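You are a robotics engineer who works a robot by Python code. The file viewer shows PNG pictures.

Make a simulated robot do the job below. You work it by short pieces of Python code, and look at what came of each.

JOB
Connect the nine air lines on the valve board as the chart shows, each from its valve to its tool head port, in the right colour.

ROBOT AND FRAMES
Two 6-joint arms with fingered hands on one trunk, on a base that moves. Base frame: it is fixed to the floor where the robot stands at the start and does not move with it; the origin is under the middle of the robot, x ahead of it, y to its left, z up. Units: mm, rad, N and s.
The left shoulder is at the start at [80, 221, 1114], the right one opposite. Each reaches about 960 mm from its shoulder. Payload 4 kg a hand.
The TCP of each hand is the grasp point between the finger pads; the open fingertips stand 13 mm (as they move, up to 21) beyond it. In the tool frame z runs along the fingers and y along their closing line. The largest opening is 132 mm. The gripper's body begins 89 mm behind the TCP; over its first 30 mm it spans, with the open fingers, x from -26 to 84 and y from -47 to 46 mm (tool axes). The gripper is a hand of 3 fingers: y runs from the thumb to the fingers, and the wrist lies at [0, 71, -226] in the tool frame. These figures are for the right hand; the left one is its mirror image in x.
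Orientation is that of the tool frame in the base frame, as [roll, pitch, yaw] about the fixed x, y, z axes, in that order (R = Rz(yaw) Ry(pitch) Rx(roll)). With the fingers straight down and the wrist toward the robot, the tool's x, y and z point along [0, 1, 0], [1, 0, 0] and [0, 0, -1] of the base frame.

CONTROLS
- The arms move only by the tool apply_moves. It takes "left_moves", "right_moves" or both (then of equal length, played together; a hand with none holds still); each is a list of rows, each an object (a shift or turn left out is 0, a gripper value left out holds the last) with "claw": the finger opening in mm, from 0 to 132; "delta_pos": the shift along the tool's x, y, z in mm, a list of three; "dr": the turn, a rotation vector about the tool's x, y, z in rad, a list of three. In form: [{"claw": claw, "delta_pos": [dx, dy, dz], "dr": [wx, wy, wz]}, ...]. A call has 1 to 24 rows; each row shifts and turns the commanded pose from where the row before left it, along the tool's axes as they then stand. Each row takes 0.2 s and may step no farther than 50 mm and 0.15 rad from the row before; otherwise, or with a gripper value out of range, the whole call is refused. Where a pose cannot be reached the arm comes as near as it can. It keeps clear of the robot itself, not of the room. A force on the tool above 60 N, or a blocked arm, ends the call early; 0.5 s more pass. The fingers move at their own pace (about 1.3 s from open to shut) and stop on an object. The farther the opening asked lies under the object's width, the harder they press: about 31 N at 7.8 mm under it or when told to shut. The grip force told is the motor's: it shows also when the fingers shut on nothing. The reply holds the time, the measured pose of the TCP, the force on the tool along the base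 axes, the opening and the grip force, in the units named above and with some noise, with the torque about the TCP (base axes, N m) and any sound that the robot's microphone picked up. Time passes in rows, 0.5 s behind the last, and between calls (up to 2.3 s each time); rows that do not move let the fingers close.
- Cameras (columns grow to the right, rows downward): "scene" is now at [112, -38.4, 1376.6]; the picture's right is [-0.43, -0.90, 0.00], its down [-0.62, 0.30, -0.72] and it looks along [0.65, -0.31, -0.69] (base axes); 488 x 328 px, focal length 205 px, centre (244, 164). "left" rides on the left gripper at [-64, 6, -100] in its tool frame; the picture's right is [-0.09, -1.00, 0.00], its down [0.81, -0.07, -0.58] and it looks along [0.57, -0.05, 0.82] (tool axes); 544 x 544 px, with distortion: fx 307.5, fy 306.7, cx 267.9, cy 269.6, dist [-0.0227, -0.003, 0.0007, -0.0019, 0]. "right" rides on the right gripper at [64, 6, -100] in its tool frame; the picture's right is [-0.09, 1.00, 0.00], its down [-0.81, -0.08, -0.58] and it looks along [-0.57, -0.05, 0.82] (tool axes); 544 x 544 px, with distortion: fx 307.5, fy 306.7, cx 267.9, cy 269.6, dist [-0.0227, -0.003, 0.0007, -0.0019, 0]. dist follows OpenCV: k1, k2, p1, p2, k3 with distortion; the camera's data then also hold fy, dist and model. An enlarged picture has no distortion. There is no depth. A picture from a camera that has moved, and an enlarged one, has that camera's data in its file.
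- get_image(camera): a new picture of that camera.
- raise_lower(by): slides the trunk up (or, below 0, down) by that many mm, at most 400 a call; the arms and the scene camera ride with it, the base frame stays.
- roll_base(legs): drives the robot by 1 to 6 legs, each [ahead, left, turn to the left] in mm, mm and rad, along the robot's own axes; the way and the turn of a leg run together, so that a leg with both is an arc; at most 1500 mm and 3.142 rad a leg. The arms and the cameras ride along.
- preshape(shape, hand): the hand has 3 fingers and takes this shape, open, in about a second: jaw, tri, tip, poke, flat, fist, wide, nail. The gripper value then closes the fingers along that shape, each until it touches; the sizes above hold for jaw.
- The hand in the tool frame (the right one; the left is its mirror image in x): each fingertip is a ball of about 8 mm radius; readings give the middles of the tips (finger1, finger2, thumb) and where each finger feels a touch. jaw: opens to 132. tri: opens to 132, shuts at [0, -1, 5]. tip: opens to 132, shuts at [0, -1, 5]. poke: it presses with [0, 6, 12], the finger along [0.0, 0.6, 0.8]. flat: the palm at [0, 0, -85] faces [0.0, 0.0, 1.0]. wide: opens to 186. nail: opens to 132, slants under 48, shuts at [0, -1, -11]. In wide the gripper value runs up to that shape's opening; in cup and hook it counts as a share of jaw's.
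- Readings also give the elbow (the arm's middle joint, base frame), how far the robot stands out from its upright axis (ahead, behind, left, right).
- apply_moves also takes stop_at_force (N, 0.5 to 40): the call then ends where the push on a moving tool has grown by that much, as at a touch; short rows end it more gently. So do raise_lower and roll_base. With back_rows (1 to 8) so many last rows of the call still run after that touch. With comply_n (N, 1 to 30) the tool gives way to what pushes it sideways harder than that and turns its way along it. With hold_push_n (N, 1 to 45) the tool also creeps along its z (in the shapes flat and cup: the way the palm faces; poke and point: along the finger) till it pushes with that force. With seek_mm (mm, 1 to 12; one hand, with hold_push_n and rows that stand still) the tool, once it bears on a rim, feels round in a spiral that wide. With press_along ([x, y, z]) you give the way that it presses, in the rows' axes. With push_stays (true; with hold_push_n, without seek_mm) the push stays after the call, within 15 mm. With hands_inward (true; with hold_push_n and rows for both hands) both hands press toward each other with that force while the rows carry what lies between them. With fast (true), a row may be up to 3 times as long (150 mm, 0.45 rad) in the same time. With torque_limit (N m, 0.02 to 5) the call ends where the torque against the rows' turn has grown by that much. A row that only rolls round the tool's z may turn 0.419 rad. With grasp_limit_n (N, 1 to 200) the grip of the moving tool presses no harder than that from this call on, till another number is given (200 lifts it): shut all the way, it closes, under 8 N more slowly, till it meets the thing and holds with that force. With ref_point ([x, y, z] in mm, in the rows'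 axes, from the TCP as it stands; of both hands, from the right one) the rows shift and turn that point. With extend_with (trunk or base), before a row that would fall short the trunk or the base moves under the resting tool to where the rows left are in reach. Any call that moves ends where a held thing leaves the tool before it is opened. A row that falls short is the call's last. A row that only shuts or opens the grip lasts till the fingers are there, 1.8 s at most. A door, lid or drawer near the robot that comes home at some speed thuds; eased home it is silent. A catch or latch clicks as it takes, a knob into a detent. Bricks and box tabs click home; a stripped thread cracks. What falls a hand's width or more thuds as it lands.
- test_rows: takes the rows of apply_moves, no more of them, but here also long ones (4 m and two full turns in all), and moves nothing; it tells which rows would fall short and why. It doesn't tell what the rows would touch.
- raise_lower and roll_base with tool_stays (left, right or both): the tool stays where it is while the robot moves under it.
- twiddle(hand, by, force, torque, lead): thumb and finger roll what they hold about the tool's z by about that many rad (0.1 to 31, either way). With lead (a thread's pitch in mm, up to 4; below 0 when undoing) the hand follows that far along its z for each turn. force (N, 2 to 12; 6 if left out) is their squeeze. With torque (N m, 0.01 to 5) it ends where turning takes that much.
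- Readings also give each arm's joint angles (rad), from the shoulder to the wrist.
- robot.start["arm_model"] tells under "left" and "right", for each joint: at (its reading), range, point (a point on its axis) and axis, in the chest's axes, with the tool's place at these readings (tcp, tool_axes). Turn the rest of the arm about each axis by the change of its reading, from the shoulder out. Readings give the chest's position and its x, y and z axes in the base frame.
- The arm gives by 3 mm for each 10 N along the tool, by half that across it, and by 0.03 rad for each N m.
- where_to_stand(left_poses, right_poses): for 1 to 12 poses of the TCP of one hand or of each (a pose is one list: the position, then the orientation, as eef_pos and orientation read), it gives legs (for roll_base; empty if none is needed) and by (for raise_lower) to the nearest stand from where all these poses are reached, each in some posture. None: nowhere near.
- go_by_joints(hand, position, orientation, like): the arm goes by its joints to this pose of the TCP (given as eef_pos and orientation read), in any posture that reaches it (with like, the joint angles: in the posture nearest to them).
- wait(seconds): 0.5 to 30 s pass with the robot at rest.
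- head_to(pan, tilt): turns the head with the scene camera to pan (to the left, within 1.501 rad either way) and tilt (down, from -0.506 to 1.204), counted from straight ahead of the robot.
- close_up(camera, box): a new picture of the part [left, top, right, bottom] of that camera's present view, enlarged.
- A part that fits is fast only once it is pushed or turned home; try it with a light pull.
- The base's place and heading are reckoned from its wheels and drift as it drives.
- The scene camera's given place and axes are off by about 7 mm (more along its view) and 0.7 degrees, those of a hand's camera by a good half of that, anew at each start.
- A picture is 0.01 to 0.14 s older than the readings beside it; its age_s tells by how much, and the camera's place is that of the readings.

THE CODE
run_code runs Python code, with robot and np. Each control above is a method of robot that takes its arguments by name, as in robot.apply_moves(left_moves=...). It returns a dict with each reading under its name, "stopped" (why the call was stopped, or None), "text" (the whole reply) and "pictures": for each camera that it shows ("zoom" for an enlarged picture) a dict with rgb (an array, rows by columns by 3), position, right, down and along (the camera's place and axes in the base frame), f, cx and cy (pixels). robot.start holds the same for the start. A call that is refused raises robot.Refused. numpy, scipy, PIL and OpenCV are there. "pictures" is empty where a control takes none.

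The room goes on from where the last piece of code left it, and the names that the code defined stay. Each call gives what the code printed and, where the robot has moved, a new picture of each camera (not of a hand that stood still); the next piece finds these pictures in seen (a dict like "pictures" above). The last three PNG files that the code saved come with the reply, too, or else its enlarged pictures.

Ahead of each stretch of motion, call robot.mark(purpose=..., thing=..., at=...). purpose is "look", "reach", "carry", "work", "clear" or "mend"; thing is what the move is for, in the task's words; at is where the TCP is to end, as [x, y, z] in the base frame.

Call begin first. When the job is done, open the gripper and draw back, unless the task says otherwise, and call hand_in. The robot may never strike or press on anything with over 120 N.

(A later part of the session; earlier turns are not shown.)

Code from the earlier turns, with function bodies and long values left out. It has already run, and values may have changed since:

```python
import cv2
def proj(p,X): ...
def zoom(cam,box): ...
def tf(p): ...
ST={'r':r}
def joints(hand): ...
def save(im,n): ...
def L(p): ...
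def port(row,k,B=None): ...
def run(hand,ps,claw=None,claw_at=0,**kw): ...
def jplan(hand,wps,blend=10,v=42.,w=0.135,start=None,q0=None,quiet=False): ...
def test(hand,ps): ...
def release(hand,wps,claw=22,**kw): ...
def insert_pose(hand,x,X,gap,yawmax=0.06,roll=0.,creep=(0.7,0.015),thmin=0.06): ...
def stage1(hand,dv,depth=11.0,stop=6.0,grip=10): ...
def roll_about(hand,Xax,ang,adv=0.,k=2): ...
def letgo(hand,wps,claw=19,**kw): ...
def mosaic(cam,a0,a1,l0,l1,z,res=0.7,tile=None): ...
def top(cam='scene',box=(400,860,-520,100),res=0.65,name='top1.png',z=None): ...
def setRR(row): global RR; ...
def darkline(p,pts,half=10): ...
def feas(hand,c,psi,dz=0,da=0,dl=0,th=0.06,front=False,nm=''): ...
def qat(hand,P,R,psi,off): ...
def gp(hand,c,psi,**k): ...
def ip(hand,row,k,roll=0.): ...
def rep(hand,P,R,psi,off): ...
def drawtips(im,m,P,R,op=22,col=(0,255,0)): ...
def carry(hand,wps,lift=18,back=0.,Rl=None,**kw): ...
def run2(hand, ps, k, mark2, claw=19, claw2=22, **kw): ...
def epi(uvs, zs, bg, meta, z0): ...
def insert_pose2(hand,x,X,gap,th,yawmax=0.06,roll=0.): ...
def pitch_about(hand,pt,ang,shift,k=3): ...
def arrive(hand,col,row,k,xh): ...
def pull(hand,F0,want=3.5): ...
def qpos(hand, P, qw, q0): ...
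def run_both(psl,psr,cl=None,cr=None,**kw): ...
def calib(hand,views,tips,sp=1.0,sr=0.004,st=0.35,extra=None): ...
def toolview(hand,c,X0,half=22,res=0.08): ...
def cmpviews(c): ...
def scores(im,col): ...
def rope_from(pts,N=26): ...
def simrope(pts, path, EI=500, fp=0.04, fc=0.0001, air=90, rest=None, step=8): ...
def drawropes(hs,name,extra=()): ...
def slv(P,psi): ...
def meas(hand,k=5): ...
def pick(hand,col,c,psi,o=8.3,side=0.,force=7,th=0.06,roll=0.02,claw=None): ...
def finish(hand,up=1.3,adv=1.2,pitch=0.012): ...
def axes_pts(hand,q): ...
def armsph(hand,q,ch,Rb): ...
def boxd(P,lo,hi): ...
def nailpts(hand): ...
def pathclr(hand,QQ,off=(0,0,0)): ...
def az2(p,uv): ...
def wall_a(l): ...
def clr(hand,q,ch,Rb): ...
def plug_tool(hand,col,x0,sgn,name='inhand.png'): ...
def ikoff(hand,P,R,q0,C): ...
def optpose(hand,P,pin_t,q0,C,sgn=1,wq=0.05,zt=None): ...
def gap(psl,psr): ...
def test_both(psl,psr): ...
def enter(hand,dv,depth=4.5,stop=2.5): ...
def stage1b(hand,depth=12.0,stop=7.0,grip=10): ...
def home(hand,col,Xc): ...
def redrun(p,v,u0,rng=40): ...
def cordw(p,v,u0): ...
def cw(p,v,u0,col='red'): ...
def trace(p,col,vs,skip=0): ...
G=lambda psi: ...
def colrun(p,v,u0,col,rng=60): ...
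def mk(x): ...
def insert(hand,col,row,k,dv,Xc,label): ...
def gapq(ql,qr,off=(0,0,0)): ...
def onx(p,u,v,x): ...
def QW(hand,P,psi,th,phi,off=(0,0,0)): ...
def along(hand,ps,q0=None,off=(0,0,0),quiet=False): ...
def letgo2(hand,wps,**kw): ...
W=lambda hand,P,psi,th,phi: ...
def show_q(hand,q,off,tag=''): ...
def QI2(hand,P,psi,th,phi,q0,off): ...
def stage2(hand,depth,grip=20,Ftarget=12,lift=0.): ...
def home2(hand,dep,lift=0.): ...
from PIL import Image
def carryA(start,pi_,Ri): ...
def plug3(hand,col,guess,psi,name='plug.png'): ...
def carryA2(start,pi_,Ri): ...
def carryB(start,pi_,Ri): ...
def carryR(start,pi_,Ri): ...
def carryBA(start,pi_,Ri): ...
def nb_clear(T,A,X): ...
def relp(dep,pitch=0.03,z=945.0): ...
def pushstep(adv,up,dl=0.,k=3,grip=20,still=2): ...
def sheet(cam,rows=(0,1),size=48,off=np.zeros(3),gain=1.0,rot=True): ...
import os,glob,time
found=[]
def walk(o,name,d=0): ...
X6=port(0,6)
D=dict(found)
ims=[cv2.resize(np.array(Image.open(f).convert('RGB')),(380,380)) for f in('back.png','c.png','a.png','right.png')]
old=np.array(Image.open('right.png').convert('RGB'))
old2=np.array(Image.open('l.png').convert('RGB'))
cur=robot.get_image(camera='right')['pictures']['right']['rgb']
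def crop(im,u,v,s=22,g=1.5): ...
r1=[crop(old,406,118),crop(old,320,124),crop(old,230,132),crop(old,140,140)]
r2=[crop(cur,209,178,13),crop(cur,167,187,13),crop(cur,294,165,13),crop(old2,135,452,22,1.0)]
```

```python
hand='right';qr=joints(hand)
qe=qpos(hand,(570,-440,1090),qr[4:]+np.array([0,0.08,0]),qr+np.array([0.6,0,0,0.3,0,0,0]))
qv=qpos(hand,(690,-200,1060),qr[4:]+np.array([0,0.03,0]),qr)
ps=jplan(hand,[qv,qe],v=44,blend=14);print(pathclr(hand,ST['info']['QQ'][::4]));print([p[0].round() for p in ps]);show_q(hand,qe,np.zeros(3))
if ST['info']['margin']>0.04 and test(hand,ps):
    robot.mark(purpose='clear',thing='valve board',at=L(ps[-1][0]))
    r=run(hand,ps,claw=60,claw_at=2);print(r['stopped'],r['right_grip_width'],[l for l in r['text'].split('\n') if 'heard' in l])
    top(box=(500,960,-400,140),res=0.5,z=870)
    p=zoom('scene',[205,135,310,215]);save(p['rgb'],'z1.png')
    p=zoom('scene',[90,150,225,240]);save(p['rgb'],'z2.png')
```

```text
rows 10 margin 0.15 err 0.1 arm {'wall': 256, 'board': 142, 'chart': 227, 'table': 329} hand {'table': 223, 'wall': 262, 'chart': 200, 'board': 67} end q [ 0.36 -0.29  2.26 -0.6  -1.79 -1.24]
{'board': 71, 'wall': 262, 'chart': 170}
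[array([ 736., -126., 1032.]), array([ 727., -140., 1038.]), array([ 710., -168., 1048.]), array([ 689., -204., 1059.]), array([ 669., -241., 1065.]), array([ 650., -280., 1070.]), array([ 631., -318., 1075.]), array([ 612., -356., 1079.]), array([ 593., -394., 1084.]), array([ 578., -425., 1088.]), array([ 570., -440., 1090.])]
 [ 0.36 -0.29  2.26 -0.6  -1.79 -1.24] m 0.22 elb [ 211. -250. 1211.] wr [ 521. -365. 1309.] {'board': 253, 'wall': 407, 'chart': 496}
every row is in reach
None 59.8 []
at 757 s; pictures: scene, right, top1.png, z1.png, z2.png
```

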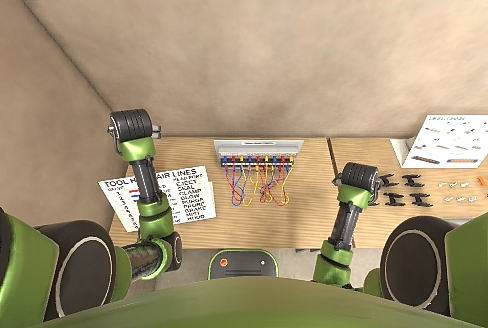

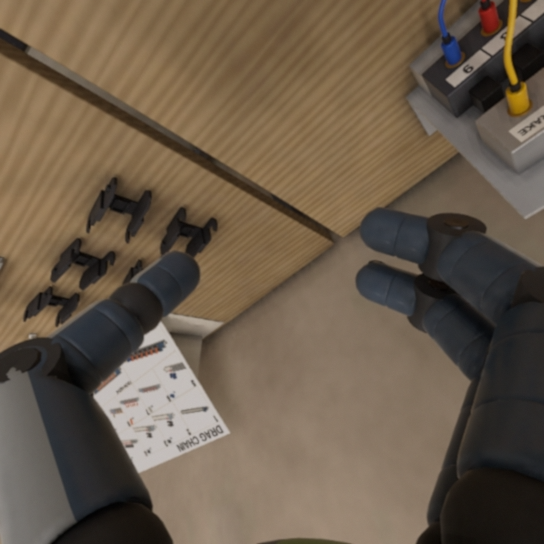

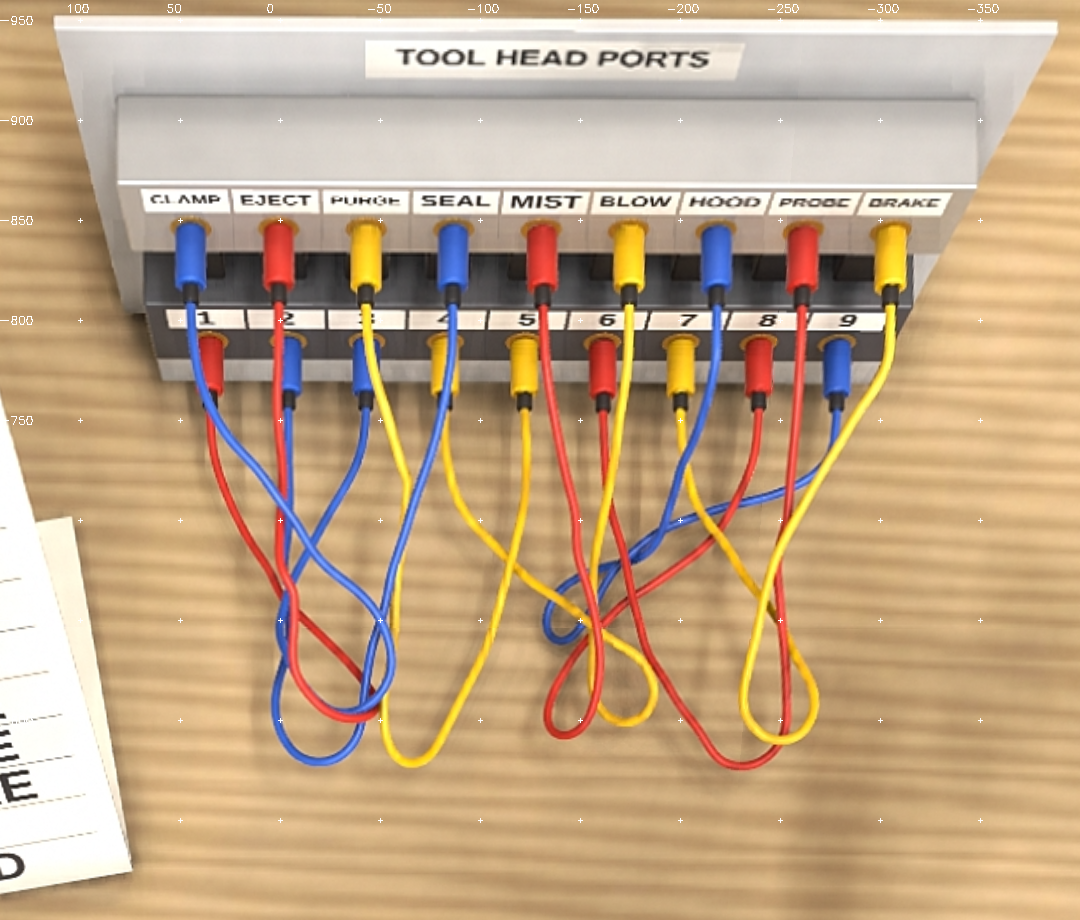

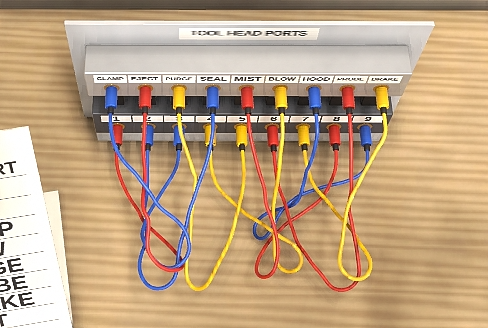

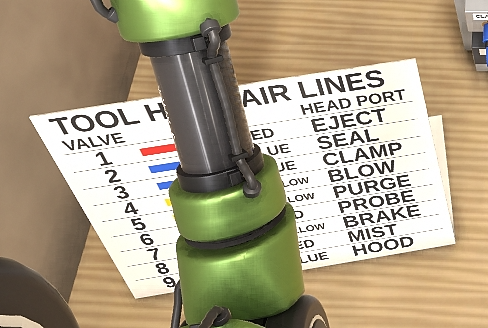

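Request:
hand_in()

```text
Handed in.
```

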